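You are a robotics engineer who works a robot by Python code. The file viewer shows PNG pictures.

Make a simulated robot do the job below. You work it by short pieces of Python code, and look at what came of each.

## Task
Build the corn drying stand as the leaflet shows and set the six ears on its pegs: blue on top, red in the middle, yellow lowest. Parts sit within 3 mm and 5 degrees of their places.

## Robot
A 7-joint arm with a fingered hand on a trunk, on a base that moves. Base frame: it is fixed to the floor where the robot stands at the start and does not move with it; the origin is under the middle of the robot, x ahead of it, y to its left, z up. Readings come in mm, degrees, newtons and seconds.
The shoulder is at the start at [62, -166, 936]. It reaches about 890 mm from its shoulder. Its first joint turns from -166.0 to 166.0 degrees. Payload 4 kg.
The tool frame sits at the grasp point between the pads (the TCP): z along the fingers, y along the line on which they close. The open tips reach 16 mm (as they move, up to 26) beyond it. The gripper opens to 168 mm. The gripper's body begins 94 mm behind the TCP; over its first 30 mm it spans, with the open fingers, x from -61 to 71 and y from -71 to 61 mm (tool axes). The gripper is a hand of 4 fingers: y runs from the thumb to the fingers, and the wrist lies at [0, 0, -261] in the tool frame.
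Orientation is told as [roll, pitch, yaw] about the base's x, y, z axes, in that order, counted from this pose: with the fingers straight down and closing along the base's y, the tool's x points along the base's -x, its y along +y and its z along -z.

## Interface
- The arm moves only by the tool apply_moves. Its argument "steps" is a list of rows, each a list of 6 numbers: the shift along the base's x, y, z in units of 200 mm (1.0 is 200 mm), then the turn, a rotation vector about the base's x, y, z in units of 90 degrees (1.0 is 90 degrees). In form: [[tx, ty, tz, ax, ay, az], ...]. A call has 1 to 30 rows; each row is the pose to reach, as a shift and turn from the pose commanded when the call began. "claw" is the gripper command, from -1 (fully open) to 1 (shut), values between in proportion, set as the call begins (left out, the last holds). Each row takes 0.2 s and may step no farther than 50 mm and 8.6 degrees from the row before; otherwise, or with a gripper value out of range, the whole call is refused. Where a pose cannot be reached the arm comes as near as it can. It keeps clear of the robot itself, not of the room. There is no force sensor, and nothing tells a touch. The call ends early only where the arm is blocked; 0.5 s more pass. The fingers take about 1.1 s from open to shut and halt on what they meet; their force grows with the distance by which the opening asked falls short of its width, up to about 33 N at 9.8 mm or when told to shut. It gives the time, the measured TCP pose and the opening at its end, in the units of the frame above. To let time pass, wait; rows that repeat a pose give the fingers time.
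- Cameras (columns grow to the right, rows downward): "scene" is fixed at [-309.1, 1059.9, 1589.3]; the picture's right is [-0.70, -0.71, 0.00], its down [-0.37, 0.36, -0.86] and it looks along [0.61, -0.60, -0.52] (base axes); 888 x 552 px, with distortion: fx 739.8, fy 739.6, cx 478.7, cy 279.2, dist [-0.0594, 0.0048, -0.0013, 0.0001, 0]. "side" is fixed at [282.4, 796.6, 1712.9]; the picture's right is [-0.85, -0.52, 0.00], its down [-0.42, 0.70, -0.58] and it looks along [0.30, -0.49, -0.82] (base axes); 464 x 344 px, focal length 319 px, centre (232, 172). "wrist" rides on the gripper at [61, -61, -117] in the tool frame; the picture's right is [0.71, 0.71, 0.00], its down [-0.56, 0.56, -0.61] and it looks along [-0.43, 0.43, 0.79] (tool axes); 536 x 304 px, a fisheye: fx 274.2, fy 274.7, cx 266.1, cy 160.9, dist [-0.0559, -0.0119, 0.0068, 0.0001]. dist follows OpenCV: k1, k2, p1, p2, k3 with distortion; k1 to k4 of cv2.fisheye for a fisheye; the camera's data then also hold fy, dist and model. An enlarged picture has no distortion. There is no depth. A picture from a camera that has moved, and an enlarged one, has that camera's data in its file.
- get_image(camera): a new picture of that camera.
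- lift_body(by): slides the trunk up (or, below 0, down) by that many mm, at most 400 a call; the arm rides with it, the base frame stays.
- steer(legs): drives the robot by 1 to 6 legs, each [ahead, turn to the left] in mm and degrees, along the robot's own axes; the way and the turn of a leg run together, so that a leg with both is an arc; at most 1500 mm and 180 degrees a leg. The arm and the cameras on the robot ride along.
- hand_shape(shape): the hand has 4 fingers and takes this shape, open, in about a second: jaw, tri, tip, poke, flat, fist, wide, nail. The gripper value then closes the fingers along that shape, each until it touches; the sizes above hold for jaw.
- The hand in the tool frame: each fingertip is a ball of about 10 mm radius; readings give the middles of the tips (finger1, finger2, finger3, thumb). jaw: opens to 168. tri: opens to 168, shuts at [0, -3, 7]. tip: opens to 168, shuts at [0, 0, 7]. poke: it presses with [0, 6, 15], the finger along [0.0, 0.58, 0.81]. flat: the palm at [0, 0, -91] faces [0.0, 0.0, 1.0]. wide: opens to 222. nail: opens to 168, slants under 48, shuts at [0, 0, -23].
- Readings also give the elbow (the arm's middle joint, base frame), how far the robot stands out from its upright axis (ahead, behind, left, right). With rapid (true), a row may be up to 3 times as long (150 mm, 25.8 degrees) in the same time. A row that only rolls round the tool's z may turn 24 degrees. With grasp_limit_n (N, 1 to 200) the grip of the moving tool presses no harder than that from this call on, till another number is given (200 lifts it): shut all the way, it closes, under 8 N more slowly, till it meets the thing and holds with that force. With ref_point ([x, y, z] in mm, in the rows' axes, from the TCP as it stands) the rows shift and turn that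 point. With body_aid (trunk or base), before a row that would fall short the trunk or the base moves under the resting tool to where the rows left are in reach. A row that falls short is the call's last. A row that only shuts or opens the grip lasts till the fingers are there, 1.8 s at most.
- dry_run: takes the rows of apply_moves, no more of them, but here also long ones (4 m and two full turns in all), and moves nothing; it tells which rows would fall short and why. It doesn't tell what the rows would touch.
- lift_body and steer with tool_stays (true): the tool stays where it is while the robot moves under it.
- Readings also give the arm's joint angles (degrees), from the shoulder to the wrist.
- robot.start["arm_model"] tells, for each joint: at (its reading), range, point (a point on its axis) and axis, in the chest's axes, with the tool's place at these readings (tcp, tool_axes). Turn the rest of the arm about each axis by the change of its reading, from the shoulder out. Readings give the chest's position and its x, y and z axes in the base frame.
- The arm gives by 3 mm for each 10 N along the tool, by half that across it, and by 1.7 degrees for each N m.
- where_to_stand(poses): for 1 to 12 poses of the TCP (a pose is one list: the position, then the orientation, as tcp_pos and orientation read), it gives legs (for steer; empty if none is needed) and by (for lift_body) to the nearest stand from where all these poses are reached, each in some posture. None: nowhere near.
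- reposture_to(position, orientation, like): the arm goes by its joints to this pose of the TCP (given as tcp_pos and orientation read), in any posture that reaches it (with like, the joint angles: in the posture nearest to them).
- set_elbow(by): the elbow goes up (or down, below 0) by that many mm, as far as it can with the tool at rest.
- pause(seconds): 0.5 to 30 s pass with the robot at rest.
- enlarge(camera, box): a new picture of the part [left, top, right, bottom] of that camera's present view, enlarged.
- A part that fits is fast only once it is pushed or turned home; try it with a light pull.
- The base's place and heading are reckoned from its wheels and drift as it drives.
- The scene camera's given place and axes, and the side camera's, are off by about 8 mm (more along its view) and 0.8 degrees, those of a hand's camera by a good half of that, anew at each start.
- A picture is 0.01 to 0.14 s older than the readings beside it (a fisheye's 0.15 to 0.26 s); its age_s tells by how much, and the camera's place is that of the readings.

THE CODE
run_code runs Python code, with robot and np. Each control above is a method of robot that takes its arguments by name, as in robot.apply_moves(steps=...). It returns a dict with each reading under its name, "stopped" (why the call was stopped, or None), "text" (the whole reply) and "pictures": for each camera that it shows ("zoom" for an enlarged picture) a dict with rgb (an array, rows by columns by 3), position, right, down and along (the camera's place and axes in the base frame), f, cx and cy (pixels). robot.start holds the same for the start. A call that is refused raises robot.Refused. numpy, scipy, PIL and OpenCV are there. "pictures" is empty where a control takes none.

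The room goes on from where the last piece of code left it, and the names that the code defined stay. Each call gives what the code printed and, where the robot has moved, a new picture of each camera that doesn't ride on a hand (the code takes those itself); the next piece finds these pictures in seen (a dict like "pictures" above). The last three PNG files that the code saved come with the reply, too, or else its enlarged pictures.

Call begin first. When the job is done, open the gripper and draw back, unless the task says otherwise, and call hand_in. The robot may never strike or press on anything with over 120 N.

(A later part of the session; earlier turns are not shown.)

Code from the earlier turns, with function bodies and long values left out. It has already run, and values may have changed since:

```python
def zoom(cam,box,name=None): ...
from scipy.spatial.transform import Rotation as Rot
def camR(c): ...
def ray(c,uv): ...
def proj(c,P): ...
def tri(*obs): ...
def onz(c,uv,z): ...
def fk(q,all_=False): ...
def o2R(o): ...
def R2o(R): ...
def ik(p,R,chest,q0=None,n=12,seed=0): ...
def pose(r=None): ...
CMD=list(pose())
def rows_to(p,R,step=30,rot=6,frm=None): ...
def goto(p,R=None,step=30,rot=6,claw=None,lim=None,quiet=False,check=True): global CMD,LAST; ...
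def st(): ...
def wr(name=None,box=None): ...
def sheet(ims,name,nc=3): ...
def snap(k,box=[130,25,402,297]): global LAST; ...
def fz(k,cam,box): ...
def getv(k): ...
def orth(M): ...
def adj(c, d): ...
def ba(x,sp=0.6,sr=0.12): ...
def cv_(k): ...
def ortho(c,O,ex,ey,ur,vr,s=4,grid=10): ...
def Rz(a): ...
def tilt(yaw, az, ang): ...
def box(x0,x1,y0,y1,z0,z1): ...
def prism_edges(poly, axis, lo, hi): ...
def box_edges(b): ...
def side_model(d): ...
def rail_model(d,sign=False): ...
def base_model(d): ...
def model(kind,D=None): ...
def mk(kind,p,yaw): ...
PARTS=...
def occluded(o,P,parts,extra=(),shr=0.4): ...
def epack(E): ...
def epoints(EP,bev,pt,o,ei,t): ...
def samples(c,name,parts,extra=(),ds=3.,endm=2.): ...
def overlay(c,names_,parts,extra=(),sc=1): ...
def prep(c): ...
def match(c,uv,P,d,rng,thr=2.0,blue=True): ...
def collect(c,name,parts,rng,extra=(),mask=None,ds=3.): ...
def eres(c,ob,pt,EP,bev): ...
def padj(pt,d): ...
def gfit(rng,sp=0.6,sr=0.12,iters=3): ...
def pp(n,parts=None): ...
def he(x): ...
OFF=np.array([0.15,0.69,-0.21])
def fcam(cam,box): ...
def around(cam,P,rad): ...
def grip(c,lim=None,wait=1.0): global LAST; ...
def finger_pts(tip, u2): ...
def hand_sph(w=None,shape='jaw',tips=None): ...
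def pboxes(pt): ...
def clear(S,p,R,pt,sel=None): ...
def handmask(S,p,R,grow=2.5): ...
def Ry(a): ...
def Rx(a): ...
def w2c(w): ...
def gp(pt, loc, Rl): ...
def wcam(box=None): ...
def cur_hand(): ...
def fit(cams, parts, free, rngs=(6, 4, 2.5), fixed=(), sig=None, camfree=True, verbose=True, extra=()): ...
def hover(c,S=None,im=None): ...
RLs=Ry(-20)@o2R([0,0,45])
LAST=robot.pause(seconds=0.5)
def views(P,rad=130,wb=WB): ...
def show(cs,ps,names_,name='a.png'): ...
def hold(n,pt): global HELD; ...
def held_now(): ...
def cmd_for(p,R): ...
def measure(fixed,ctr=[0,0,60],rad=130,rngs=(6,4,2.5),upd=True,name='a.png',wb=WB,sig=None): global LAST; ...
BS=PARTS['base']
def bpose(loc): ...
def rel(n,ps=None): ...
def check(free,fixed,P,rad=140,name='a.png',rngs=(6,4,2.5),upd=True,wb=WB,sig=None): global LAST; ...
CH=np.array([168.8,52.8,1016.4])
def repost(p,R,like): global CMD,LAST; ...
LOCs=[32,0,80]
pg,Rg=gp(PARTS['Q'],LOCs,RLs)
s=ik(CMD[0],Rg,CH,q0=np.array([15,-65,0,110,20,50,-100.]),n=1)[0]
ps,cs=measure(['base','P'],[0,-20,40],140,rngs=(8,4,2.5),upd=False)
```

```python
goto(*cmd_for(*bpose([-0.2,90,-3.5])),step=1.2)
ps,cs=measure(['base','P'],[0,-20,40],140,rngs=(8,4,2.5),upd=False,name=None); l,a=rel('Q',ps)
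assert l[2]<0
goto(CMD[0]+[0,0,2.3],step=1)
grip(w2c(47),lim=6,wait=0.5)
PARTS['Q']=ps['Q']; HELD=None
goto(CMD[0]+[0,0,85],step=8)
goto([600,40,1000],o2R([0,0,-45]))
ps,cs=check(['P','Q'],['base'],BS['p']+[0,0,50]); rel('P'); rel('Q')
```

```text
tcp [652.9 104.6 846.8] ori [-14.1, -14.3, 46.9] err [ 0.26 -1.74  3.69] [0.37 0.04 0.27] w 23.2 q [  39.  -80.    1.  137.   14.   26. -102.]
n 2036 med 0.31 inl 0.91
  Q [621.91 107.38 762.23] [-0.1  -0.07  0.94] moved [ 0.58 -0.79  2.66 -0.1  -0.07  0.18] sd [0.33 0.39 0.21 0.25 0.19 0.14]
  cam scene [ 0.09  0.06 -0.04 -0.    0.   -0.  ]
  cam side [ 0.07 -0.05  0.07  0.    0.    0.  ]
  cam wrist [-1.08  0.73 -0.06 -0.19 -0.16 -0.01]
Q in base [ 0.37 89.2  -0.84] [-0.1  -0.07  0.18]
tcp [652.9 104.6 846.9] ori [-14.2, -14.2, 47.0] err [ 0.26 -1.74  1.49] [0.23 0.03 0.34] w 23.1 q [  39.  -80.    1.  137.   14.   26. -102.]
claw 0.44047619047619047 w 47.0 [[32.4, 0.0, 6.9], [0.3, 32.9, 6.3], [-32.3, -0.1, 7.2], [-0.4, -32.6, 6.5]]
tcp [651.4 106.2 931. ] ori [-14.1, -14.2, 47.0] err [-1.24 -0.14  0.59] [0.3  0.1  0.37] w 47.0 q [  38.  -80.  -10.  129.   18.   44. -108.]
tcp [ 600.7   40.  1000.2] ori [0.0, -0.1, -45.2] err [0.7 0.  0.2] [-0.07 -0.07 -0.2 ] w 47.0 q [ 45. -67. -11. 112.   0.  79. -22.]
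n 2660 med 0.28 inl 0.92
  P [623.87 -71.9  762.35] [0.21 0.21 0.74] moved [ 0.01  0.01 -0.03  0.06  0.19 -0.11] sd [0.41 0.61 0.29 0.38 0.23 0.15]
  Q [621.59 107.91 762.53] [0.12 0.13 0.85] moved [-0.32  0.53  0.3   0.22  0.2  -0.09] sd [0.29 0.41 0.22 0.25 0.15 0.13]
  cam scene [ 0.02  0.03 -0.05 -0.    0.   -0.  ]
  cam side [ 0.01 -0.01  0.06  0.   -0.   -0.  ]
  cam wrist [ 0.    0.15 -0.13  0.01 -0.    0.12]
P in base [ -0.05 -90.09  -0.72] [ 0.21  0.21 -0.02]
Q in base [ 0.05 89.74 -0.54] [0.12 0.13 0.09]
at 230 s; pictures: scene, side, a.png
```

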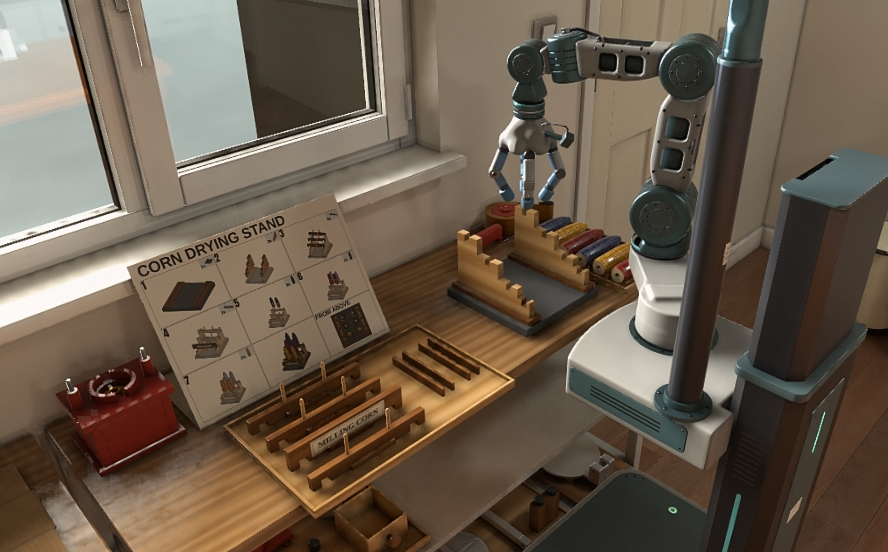

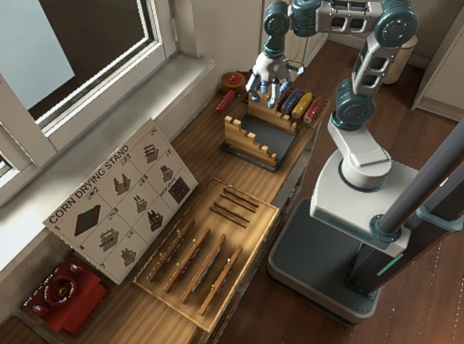

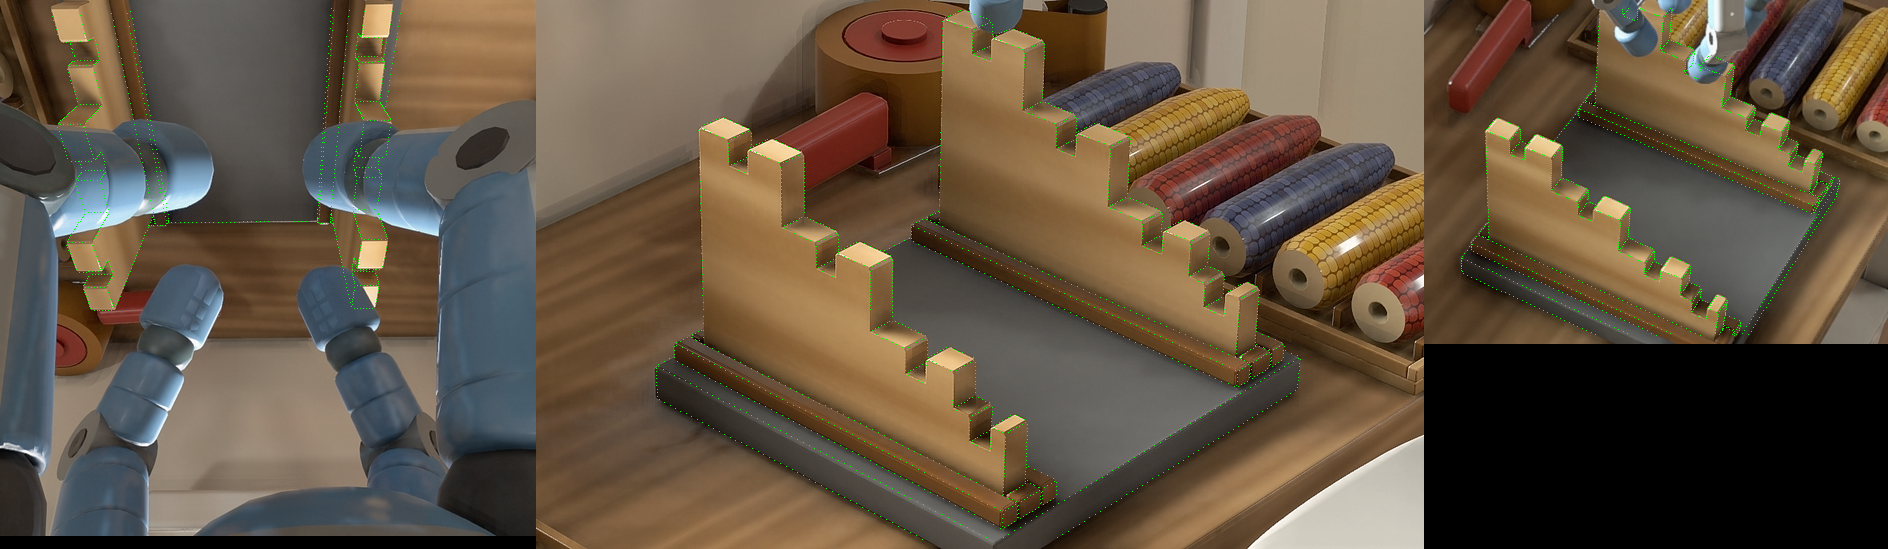

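```python
NX={'top':(75,135),'mid':(15,100),'low':(-45,65),'sign':(-87,44)}
def seat(lv): 
    x_,h=NX[lv]; pP=PARTS['P']['p']+PARTS['P']['R']@[x_,0,h-28]; pQ=PARTS['Q']['p']+PARTS['Q']['R']@[x_,0,h-28]
    d=pQ-pP; yaw=np.degrees(np.arctan2(-d[0],d[1])); return (pP+pQ)/2,Rz(yaw)
for lv in NX: print(lv,seat(lv)[0],Rot.from_matrix(seat(lv)[1]).as_euler('xyz',degrees=True))
S=hand_sph(39); RL=o2R([0,0,-45])
for n,oth in [('A','SBC'),('B','SC'),('C','B')]:
    for cy in (0,12,20):
        p,R=gp(PARTS[n],[0,cy,23],RL); print(n,cy,[round(min(clear(S,p+OFF+[0,0,dz],R,PARTS[o]) for dz in range(0,50,5)),1) for o in oth+n])
T={lv:dict(kind='sign' if lv=='sign' else 'rail',p=seat(lv)[0],R=seat(lv)[1]) for lv in NX}
for lv,oth,cz in [('mid',['low'],23),('top',['mid'],23),('low',['mid'],23),('sign',['low'],33)]:
  for cy in (0,12,20):
    for tl in ((0,) if lv!='sign' else (0,10,20)):
        p,R=gp(T[lv],[0,cy,cz],Ry(-tl)@RL); print(lv,cy,tl,[round(min(clear(S,p+OFF+[0,0,dz],R,o) for dz in range(0,50,5)),1) for o in [T[k] for k in oth]+[PARTS['P'],PARTS['Q']]])
```

```text
top [698.04  18.74 869.22] [0.   0.   0.77]
mid [637.94  18.01 834.39] [0.   0.   0.76]
low [577.84  17.27 799.57] [0.   0.   0.74]
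sign [535.78  16.75 778.69] [0.   0.   0.73]
A 0 [np.float64(11.8), np.float64(59.8), np.float64(119.9), np.float64(3.4)]
A 12 [np.float64(11.8), np.float64(60.3), np.float64(120.1), np.float64(3.4)]
A 20 [np.float64(11.8), np.float64(61.7), np.float64(120.9), np.float64(3.4)]
B 0 [np.float64(12.0), np.float64(0.4), np.float64(3.4)]
B 12 [np.float64(12.0), np.float64(3.3), np.float64(3.4)]
B 20 [np.float64(12.0), np.float64(9.2), np.float64(3.4)]
C 0 [np.float64(0.5), np.float64(3.4)]
C 12 [np.float64(3.4), np.float64(3.4)]
C 20 [np.float64(9.2), np.float64(3.4)]
mid 0 0 [np.float64(19.6), np.float64(25.4), np.float64(25.0)]
mid 12 0 [np.float64(18.8), np.float64(37.1), np.float64(13.6)]
mid 20 0 [np.float64(18.9), np.float64(45.0), np.float64(6.3)]
top 0 0 [np.float64(19.6), np.float64(43.0), np.float64(42.8)]
top 12 0 [np.float64(18.8), np.float64(54.1), np.float64(31.4)]
top 20 0 [np.float64(18.9), np.float64(60.3), np.float64(23.5)]
low 0 0 [np.float64(-0.1), np.float64(25.3), np.float64(25.0)]
low 12 0 [np.float64(0.7), np.float64(37.0), np.float64(13.5)]
low 20 0 [np.float64(0.7), np.float64(44.9), np.float64(6.3)]
sign 0 0 [np.float64(-11.7), np.float64(36.1), np.float64(35.8)]
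sign 0 10 [np.float64(-9.0), np.float64(40.7), np.float64(40.5)]
sign 0 20 [np.float64(2.7), np.float64(42.5), np.float64(42.3)]
sign 12 0 [np.float64(-6.2), np.float64(45.6), np.float64(27.2)]
sign 12 10 [np.float64(-2.1), np.float64(50.4), np.float64(29.5)]
sign 12 20 [np.float64(3.3), np.float64(53.6), np.float64(31.0)]
sign 20 0 [np.float64(-3.1), np.float64(52.5), np.float64(20.1)]
sign 20 10 [np.float64(-0.3), np.float64(56.8), np.float64(22.3)]
sign 20 20 [np.float64(3.3), np.float64(59.6), np.float64(23.0)]
at 230 s; pictures: none, as the robot has not moved
```

```python
STR=lambda pt:{'p':pt['p'].copy(),'R':pt['R'].copy(),'B':[box(6.4,12,-45,45,0,10),box(-12,-6.4,-45,45,0,10)]}
pg,Rg=gp(PARTS['A'],[0,0,23.5],RL)
grip(w2c(40),wait=0)
goto([540,400,980],Rg); goto(pg+[0,0,110],Rg); goto(pg+[0,0,35],Rg,step=12)
ps,cs=check(['A'],['S','B'],PARTS['A']['p']+[20,0,40],110,sig={'A':[2,2,.2,.05,.05,1]})
sheet([hover(c,im=overlay(c,['A','S'],ps)) for c in cs[:2]],'a.png',2)
```

```text
claw 0.5238095238095238 w 40.9 [[28.3, 0.5, 6.1], [-0.7, 29.2, 6.4], [-29.3, -0.1, 5.6], [-0.2, -29.8, 7.6]]
tcp [539.9 400.6 980.9] ori [-0.1, 0.1, -44.3] err [-0.1  0.6  0.9] [-0.    0.14 -0.15] w 39.9 q [  4. -72.  14.  87.  -0.  79.  22.]
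tcp [457.4 565.  886. ] ori [-0.2, 0.0, -44.3] err [ 0.4   0.03 -0.63] [-0.14  0.14 -0.15] w 39.9 q [-18. -63.  36.  73.  -0.  71.  36.]
tcp [456.  564.1 811.3] ori [-0.1, 0.1, -44.3] err [-1.   -0.87 -0.33] [-0.    0.14 -0.15] w 39.9 q [-15. -67.  44.  76.  -0.  61.  36.]
n 792 med 0.19 inl 0.90
  A [457.11 565.62 748.39] [0.   0.   0.85] moved [-0.04 -0.03 -0.03  0.    0.    0.  ] sd [0.19 0.18 0.18 0.05 0.05 0.08]
  cam scene [ 0.01 -0.01  0.02  0.    0.   -0.  ]
  cam side [-0.14 -0.03 -0.03  0.   -0.    0.  ]
  cam wrist [ 0.2  -0.52  0.2   0.14  0.04  0.01]
at 238 s; pictures: scene, side, a.png
```

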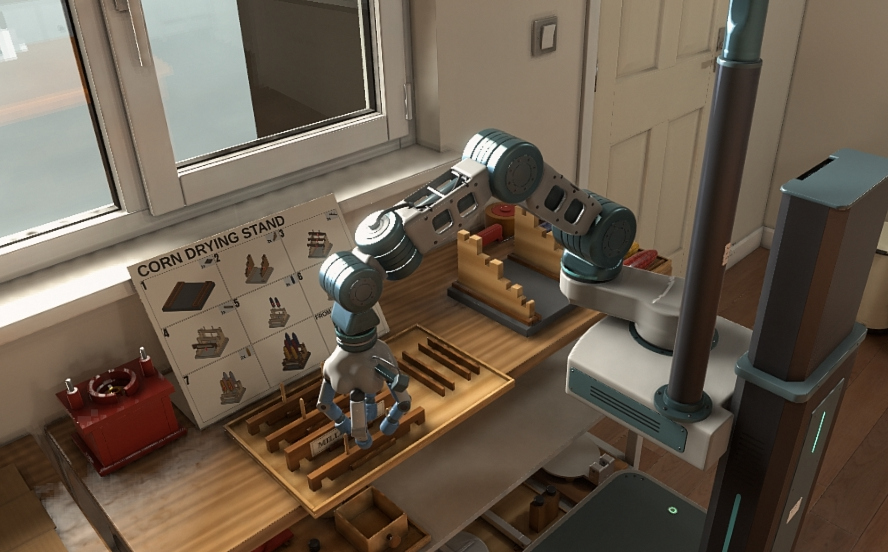

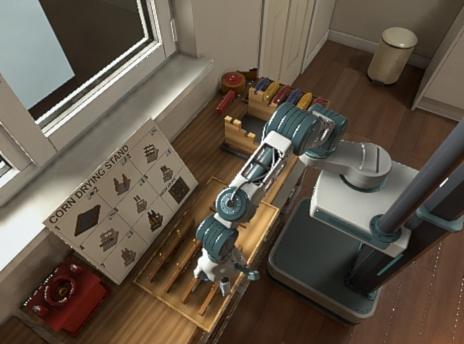

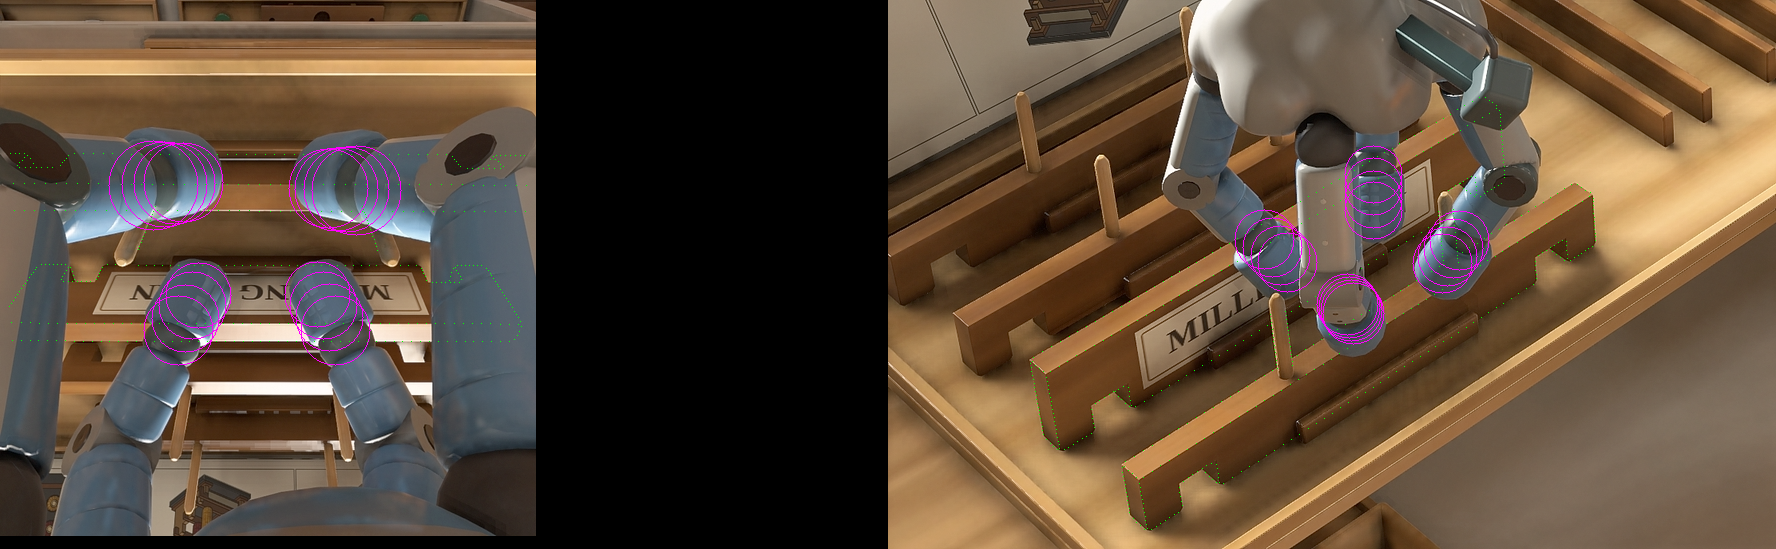

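```python
goto(pg+[0,0,0.3],Rg,step=6)
grip(1,lim=6,wait=1.0); grip(1,lim=15,wait=0.5)
hold('A',PARTS['A'])
goto(CMD[0]+[0,0,25],step=4)
ps,cs=measure(['S','B'],[10,0,30],110)
```

```text
tcp [455.9 565.4 774.7] ori [-0.1, 0.1, -44.3] err [-1.1   0.43 -2.23] [-0.    0.14 -0.15] w 39.9 q [-14. -67.  47.  77.  -0.  56.  36.]
claw 1 w 20.7 [[18.1, 0.3, 6.8], [0.0, 20.3, 5.3], [-20.0, -0.2, 6.4], [0.3, -17.3, 6.1]]
claw 1 w 20.8 [[17.2, -0.7, 4.9], [-0.6, 19.5, 5.7], [-19.6, -0.1, 5.9], [-0.3, -17.5, 5.6]]
tcp [456.3 565.5 802.1] ori [-0.1, 0.1, -44.3] err [-0.7   0.53  0.17] [-0.    0.14 -0.15] w 20.7 q [-15. -66.  44.  76.  -0.  60.  36.]
n 661 med 0.19 inl 0.92
  A [457.17 567.04 774.63] [0.12 0.47 1.36] moved [0.07 1.42 1.24 0.11 0.47 0.5 ] sd [0.37 0.28 0.44 0.16 0.46 0.13]
  cam scene [ 0.03  0.04  0.   -0.    0.   -0.  ]
  cam side [-0.16 -0.01 -0.02  0.   -0.    0.  ]
  cam wrist [ 0.31 -0.4   0.2   0.1   0.05  0.  ]
at 246 s; pictures: scene, side, a.png
```

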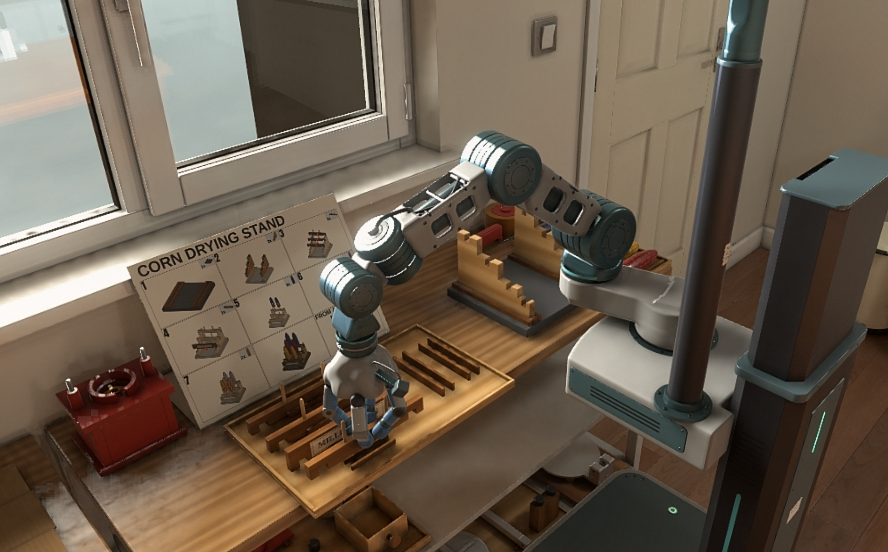

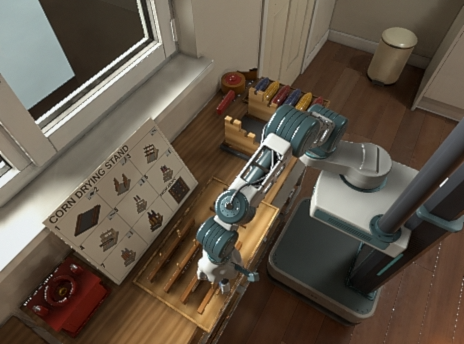

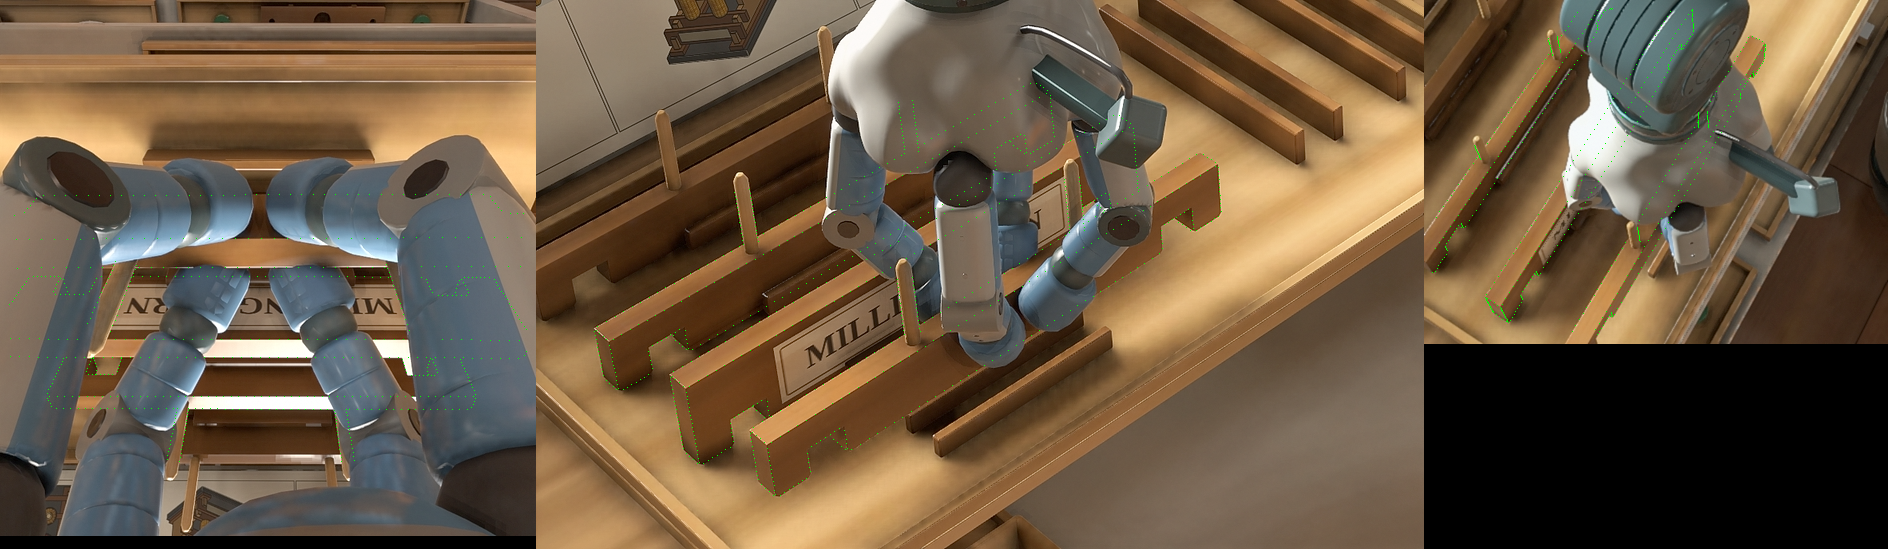

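```python
def sp(lv,d): 
    p,R=seat(lv); return p+R@np.array(d,float),R
def rels(n,lv,ps=None):
    p=(ps or PARTS)[n]; s,R=seat(lv); l=(p['p']-s)@R; a=Rot.from_matrix(R.T@p['R']).as_euler('xyz',degrees=True); print(n,'vs seat',l,a); return l,a
def carry(lv):
    p=held_now()['p']; goto(*cmd_for([p[0],p[1],850],PARTS[HELD['n']]['R']),step=12)
    s,R=seat(lv); goto(*cmd_for([max(s[0]-20,560) if lv!='top' else 640,380,935],R),step=20)
    goto(*cmd_for([s[0],s[1],935],R),step=20)
    goto(*cmd_for(*sp(lv,[0,0,34])),step=10)
carry('low')
ps,cs=measure(['base','P','Q'],[15,0,0],135); rels('A','low')
```

```text
tcp [456.6 565.6 876.7] ori [-0.1, 0.1, -44.3] err [-0.4   0.63 -0.6 ] [-0.    0.14 -0.15] w 20.4 q [-17. -64.  37.  73.  -0.  70.  36.]
tcp [560.6 377.5 962.1] ori [0.3, -0.2, -44.8] err [ 1.01 -0.48 -0.2 ] [ 0.19  0.12 -0.04] w 20.4 q [  6. -70.  13.  92.   1.  75.  18.]
tcp [577.6  15.3 962.2] ori [0.3, -0.2, -44.8] err [ 0.17  0.05 -0.1 ] [ 0.19  0.12 -0.04] w 20.1 q [ 52. -72. -13. 121.   0.  72. -25.]
tcp [576.9  14.6 859.6] ori [0.2, -0.3, -44.8] err [-0.53 -0.65 -1.27] [ 0.04  0.12 -0.04] w 20.9 q [ 51. -72.  -4. 135.   0.  49. -25.]
n 2229 med 0.29 inl 0.93
  A [578.25  15.72 833.5 ] [-0.46 -0.1   1.02] moved [ 0.41 -1.55 -0.06 -0.46 -0.11  0.27] sd [0.31 0.32 0.32 0.16 0.41 0.11]
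  cam scene [ 0.01  0.05 -0.04 -0.    0.   -0.  ]
  cam side [ 0.01 -0.05  0.05  0.   -0.   -0.  ]
  cam wrist [-0.49 -0.28  0.36  0.06 -0.06 -0.03]
A vs seat [ 0.39 -1.56 33.94] [-0.46 -0.1   0.27]
at 258 s; pictures: scene, side, a.png
```

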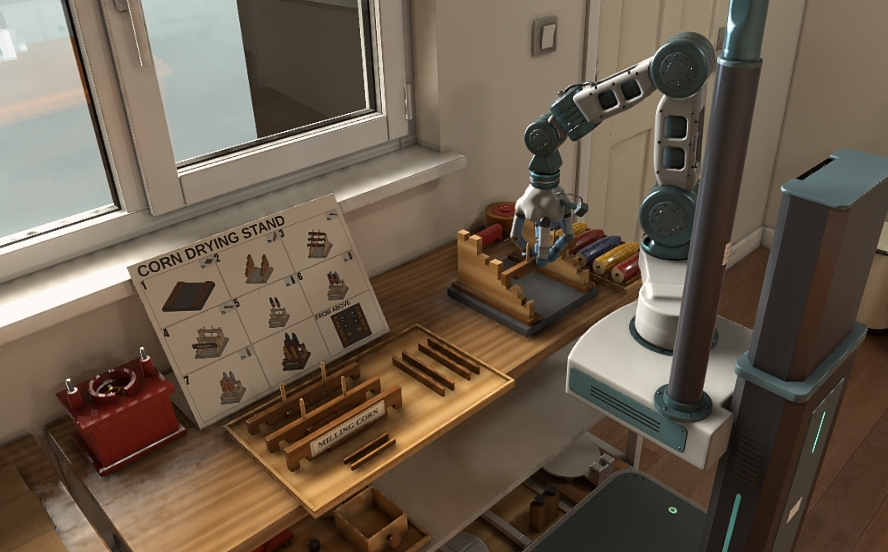

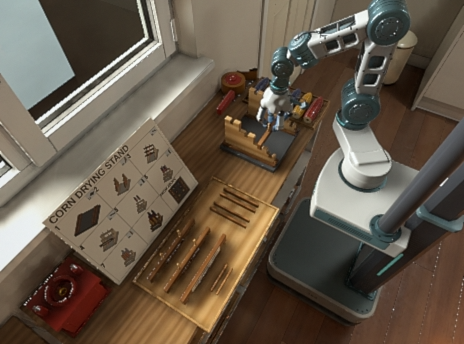

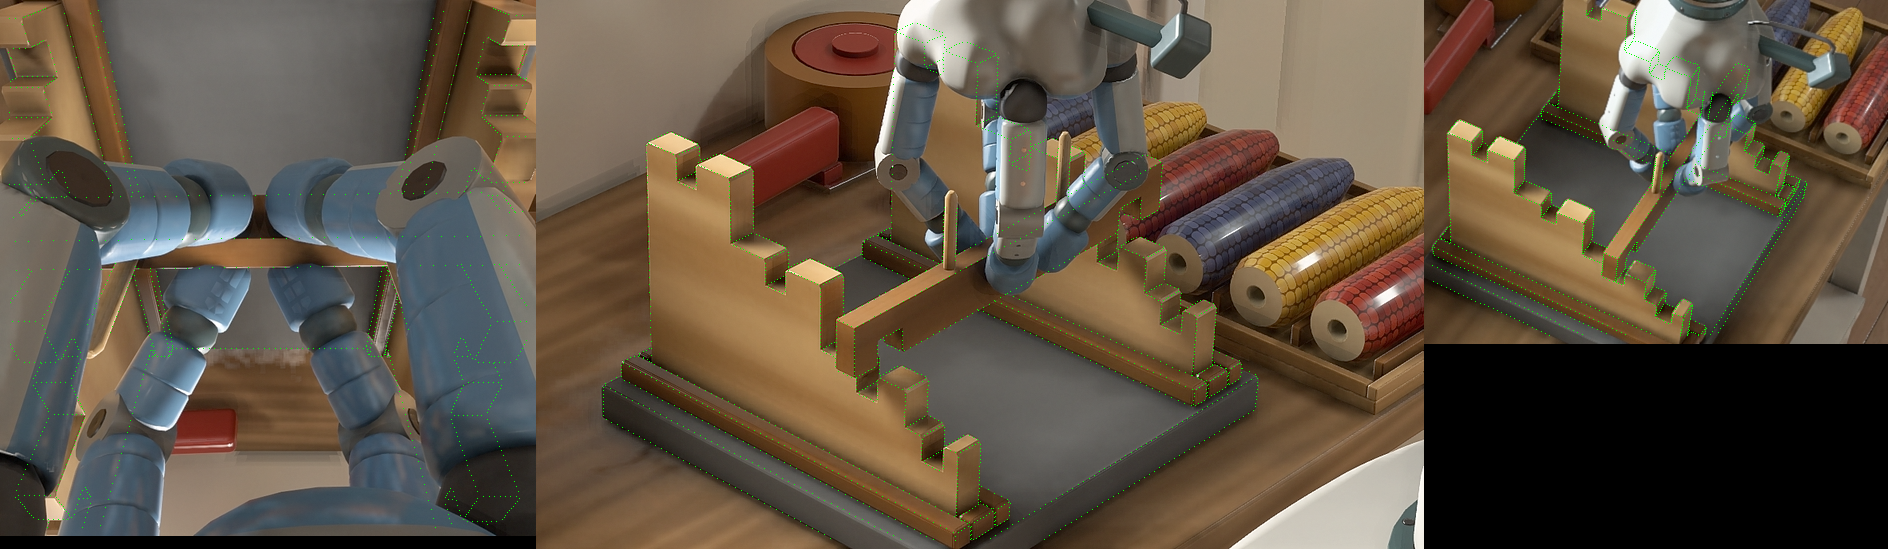

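```python
goto(*cmd_for(*sp('low',[0,0,31])),step=2)
goto(*cmd_for(*sp('low',[0,0,17])),step=2)
ps,cs=measure(['base','P','Q'],[15,0,0],115); rels('A','low')
```

```text
tcp [576.5  17.3 858.4] ori [0.5, 0.0, -45.0] err [-0.57  0.71  0.46] [0.01 0.01 0.04] w 20.9 q [ 51. -72.  -4. 135.  -0.  49. -24.]
tcp [575.8  16.  844.4] ori [0.4, 0.0, -45.0] err [-1.27 -0.59  0.46] [-0.06  0.09  0.04] w 20.9 q [ 51. -72.  -2. 136.  -0.  45. -24.]
n 1947 med 0.32 inl 0.91
  A [578.12  17.91 817.03] [-0.1  -0.22  0.75] moved [ 0.28  0.63  0.46 -0.1  -0.22  0.  ] sd [0.32 0.35 0.33 0.15 0.37 0.1 ]
  cam scene [-0.04 -0.02 -0.03  0.   -0.   -0.  ]
  cam side [-0.09 -0.09  0.03  0.   -0.   -0.  ]
  cam wrist [-0.02 -0.02  0.09  0.02  0.06 -0.01]
A vs seat [ 0.29  0.63 17.46] [-0.1  -0.22  0.  ]
at 261 s; pictures: scene, side, a.png
```

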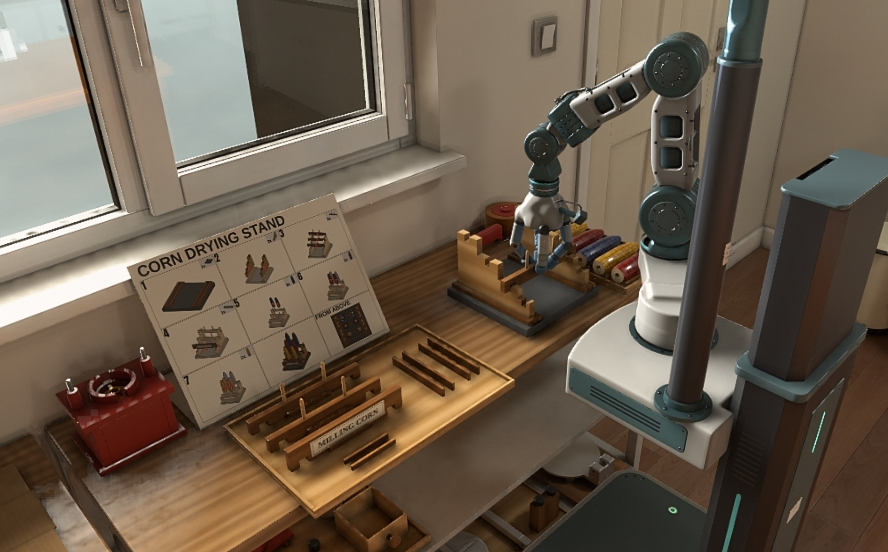

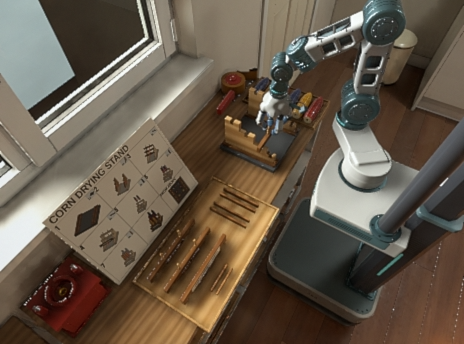

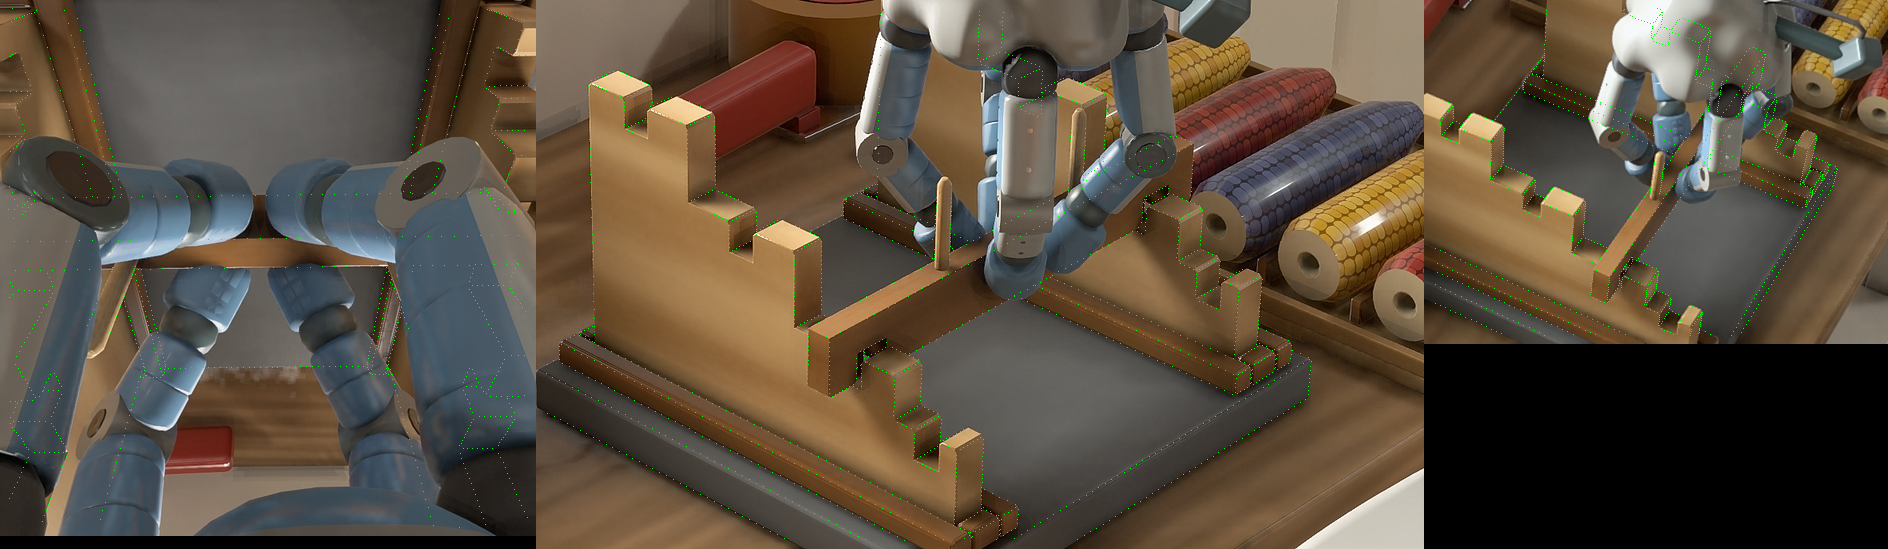

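```python
goto(*cmd_for(*sp('low',[0.1,0.2,16])),step=2)
goto(*cmd_for(*sp('low',[0.1,0.2,10])),step=1)
ps,cs=measure(['base','P','Q'],[15,0,0],115,rngs=(9,5,2.5),upd=False); rels('A','low',ps)
```

```text
tcp [577.3  16.7 843.1] ori [0.4, 0.0, -45.0] err [0.31 0.59 0.62] [-0.16 -0.13  0.04] w 20.5 q [ 51. -71.  -2. 136.  -0.  45. -24.]
tcp [575.3  16.4 837. ] ori [0.5, 0.1, -45.0] err [-1.69  0.29  0.52] [-0.02 -0.13  0.04] w 20.7 q [ 51. -71.  -1. 137.  -0.  44. -24.]
n 1931 med 0.34 inl 0.91
  A [577.56  17.87 810.6 ] [1.24 0.03 0.78] moved [-0.38  0.39  1.03  1.24  0.05  0.04] sd [0.35 0.37 0.36 0.18 0.4  0.11]
  cam scene [ 0.07 -0.04  0.01  0.    0.    0.  ]
  cam side [ 0.04 -0.17  0.04  0.   -0.   -0.  ]
  cam wrist [-0.17  0.12 -0.2  -0.07  0.03  0.01]
A vs seat [-0.27  0.6  11.03] [1.24 0.03 0.04]
at 264 s; pictures: scene, side, a.png
```

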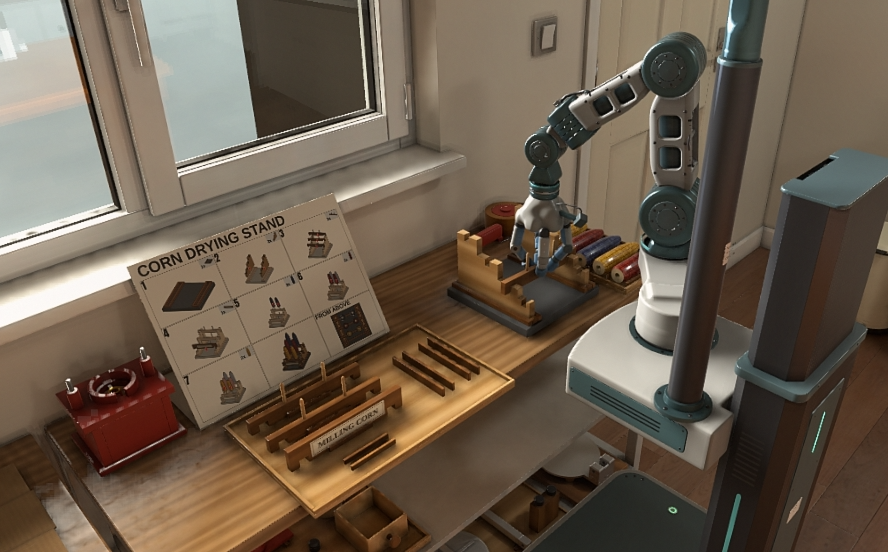

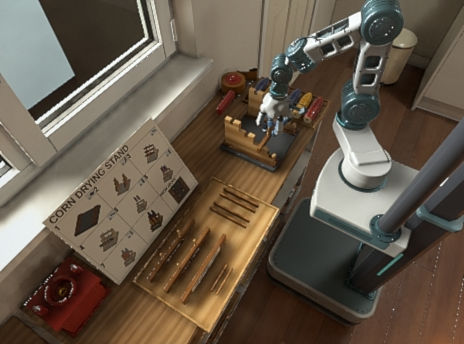

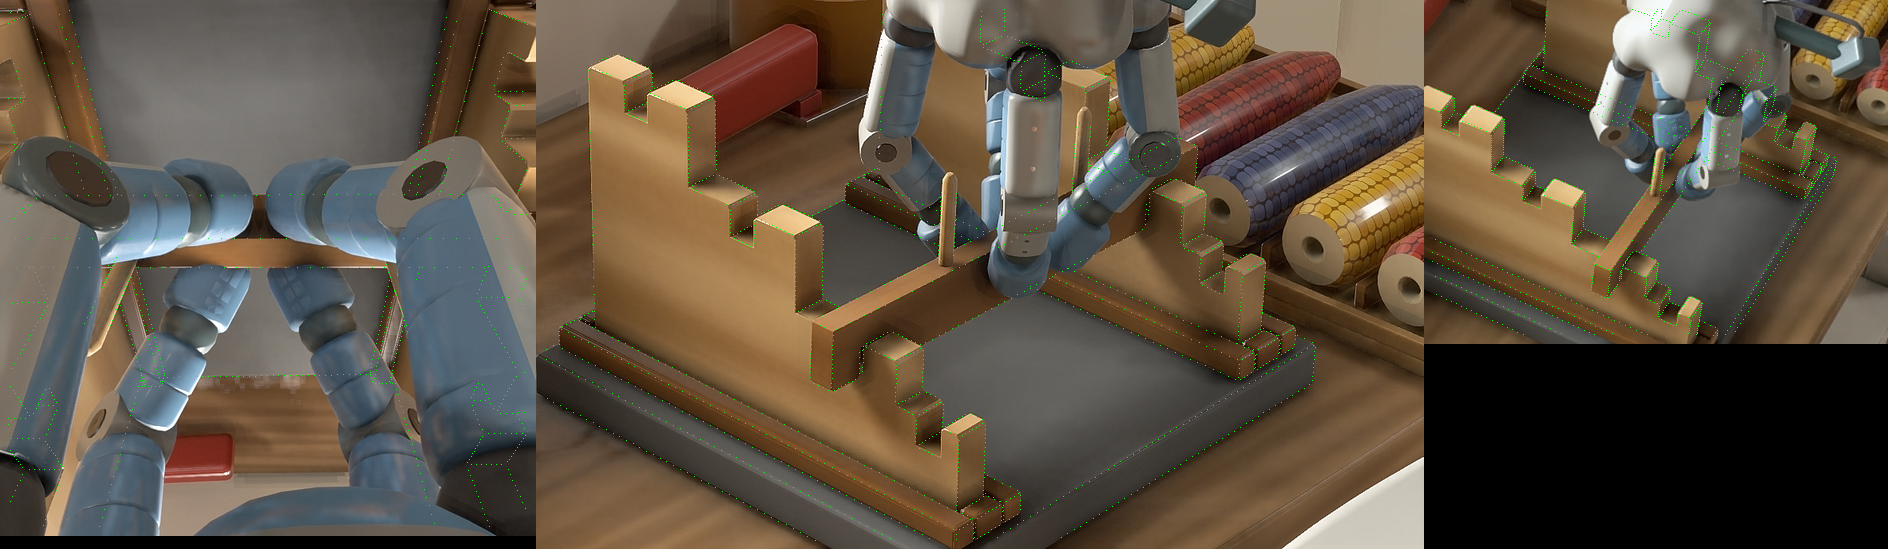

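```python
def path(ds,**kw):
    global LAST,CMD
    rows=[[d[0]/200,d[1]/200,d[2]/200,0,0,0] for d in ds]
    LAST=robot.apply_moves(steps=[list(map(float,r_)) for r_ in rows],**kw); CMD=[CMD[0]+np.array(ds[-1],float),CMD[1]]
    if LAST['stopped']: print('STOPPED',LAST['text']); CMD=list(pose()); raise RuntimeError
    st()
path([[0,0,1.5],[.3,-.7,2.5],[.3,-.7,2.5],[.3,-.7,1.5],[.3,-.7,.5],[.3,-.7,-.5],[.3,-.7,-1.5],[.3,-.7,-2.5]])
ps,cs=measure(['base','P','Q'],[15,0,0],115,rngs=(9,5,2.5),upd=False); rels('A','low',ps); rels('A','low')
```

```text
tcp [576.3  14.8 834. ] ori [0.4, 0.0, -45.0] err [-0.99 -0.61  0.02] [-0.16 -0.13  0.04] w 20.6 q [ 51. -71.  -0. 137.  -0.  43. -24.]
n 1920 med 0.31 inl 0.91
  A [578.4   16.8  807.18] [ 0.07 -0.11  0.67] moved [ 0.16  0.02  0.11  0.07 -0.11 -0.07] sd [0.34 0.36 0.36 0.18 0.38 0.11]
  cam scene [-0.05 -0.01 -0.03  0.   -0.   -0.  ]
  cam side [-0.08 -0.1   0.03  0.   -0.   -0.  ]
  cam wrist [-0.02  0.07  0.13 -0.05  0.01 -0.01]
A vs seat [ 0.55 -0.49  7.61] [ 0.07 -0.11 -0.07]
A vs seat [ 0.39 -0.5   7.5 ] [0. 0. 0.]
at 267 s; pictures: scene, side, a.png
```

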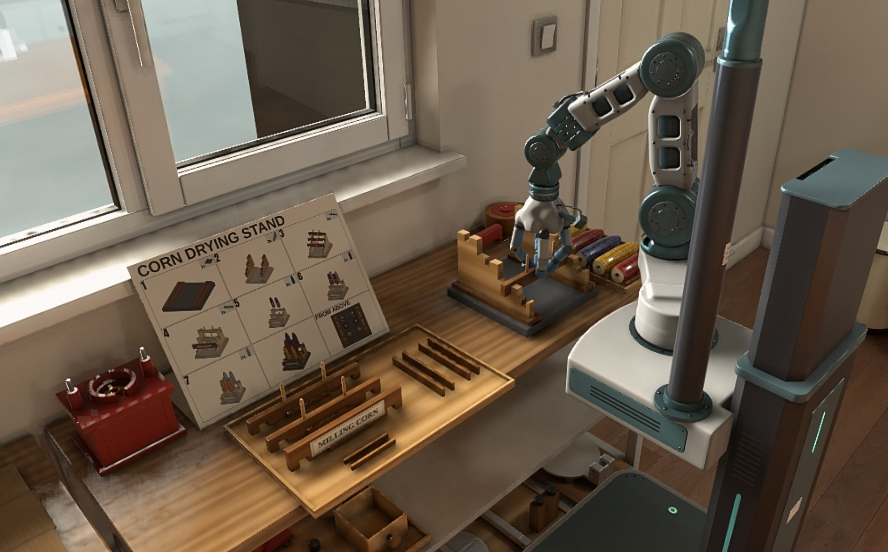

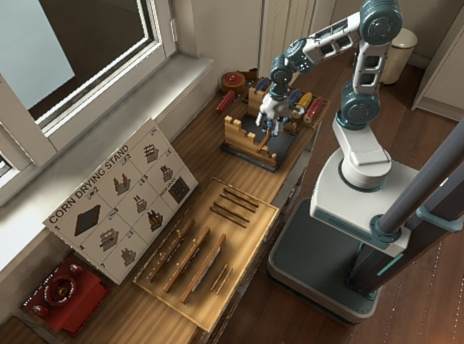

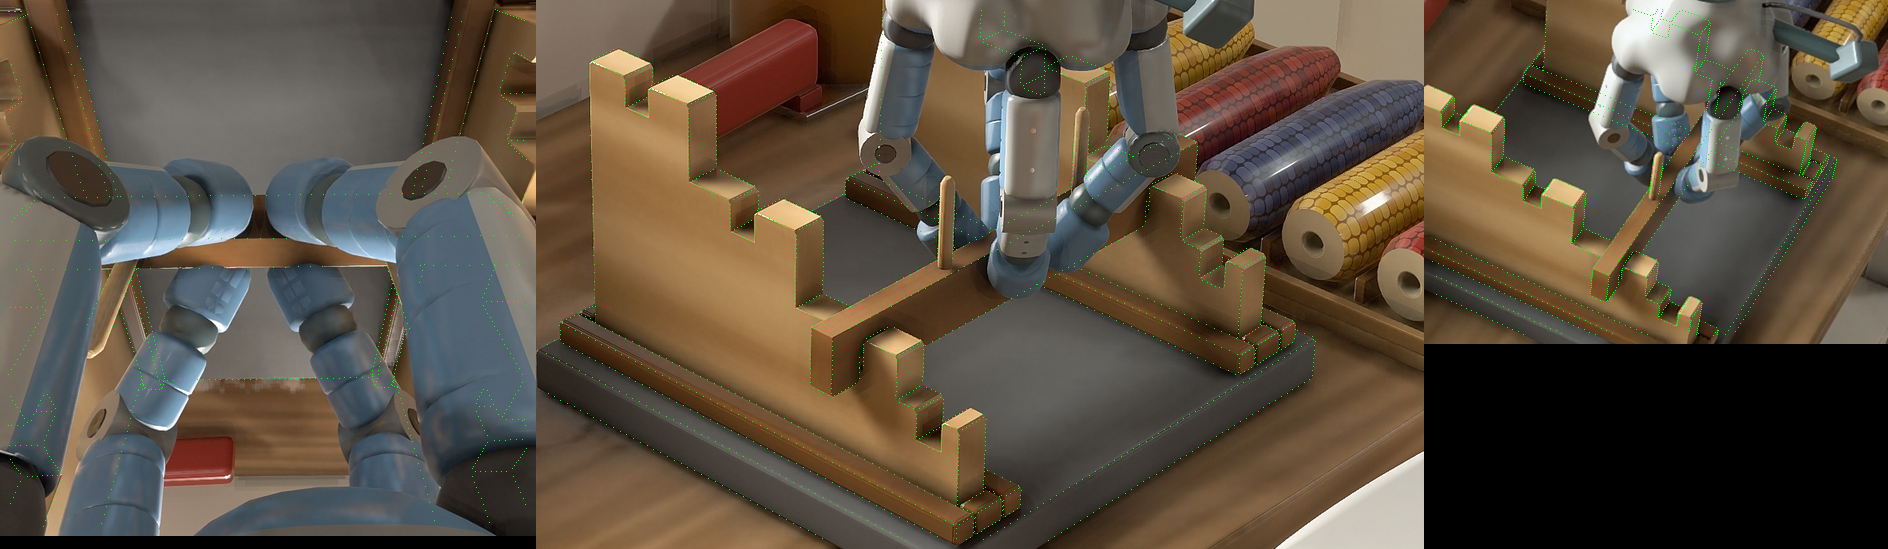

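```python
def finish(n,lv,fixed,off=(0,0),wopen=40):
    global HELD
    goto(*cmd_for(*sp(lv,[off[0],off[1],-2.5])),step=1.2)
    ps,cs=measure(fixed,[15,0,0],115,rngs=(9,5,2.5),upd=False,name=None); l,a=rels(n,lv,ps)
    assert abs(l[2])<1.3 and abs(a[0])<0.6
    goto(CMD[0]+[0,0,2.0],step=1)
    grip(w2c(wopen),lim=6,wait=0.5); PARTS[n]=ps[n]; HELD=None
finish('A','low',['base','P','Q'],(0.1,-0.3))
goto(CMD[0]+[0,0,70],step=8); goto(CMD[0]+[0,0,70])
ps,cs=check(['A','P','Q'],['base'],BS['p']+[0,0,60],120); rels('A','low'); rel('P'); rel('Q')
```

```text
tcp [576.8  14.9 825.5] ori [0.5, 0.0, -45.0] err [-0.2  -0.71  1.52] [-0.09 -0.2   0.04] w 21.1 q [ 51. -71.   1. 138.  -0.  41. -24.]
n 1911 med 0.33 inl 0.91
  A [578.25  17.05 799.35] [0.13 0.15 0.75] moved [0.31 0.07 2.28 0.13 0.15 0.01] sd [0.36 0.37 0.39 0.2  0.4  0.12]
  cam scene [-0.   -0.   -0.03  0.   -0.   -0.  ]
  cam side [-0.08 -0.13  0.03  0.   -0.   -0.  ]
  cam wrist [-0.02  0.87 -0.63 -0.18  0.01 -0.  ]
A vs seat [ 0.41 -0.23 -0.22] [0.13 0.15 0.01]
tcp [576.8  14.9 825.8] ori [0.4, 0.0, -45.0] err [-0.2  -0.71 -0.18] [-0.16 -0.13  0.04] w 21.1 q [ 51. -71.   1. 138.  -0.  41. -24.]
claw 0.5238095238095238 w 40.6 [[29.9, -0.1, 6.3], [0.5, 28.4, 6.7], [-30.6, 0.2, 7.6], [-0.1, -29.6, 7.5]]
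tcp [576.2  14.8 895.8] ori [0.5, 0.0, -45.0] err [-0.8  -0.81 -0.18] [-0.09 -0.2   0.04] w 40.6 q [ 51. -71.  -9. 131.  -0.  57. -24.]
tcp [575.8  16.4 965. ] ori [0.5, 0.0, -45.0] err [-1.2   0.79 -0.98] [-0.09 -0.2   0.04] w 40.3 q [ 49. -69. -15. 122.  -1.  72. -24.]
n 2706 med 0.29 inl 0.92
  A [578.17  16.89 799.42] [0.1  0.4  0.75] moved [-0.08 -0.15  0.07 -0.03  0.25 -0.01] sd [0.24 0.25 0.25 0.13 0.29 0.08]
  P [623.86 -71.85 762.21] [0.34 0.28 0.78] moved [-0.01  0.05 -0.14  0.13  0.07  0.05] sd [0.38 0.57 0.3  0.36 0.25 0.14]
  Q [621.39 108.12 762.49] [0.27 0.24 0.82] moved [-0.2   0.21 -0.03  0.14  0.11 -0.04] sd [0.26 0.37 0.21 0.23 0.14 0.11]
  cam scene [-0.    0.01 -0.02 -0.    0.    0.  ]
  cam side [-0.02 -0.08  0.03  0.   -0.    0.  ]
  cam wrist [-0.08  0.14  0.08 -0.03  0.01 -0.03]
A vs seat [ 0.36 -0.42 -0.14] [ 0.1   0.4  -0.05]
P in base [ -0.06 -90.04  -0.86] [0.34 0.28 0.02]
Q in base [-0.14 89.95 -0.57] [0.27 0.24 0.06]
at 276 s; pictures: scene, side, a.png
```

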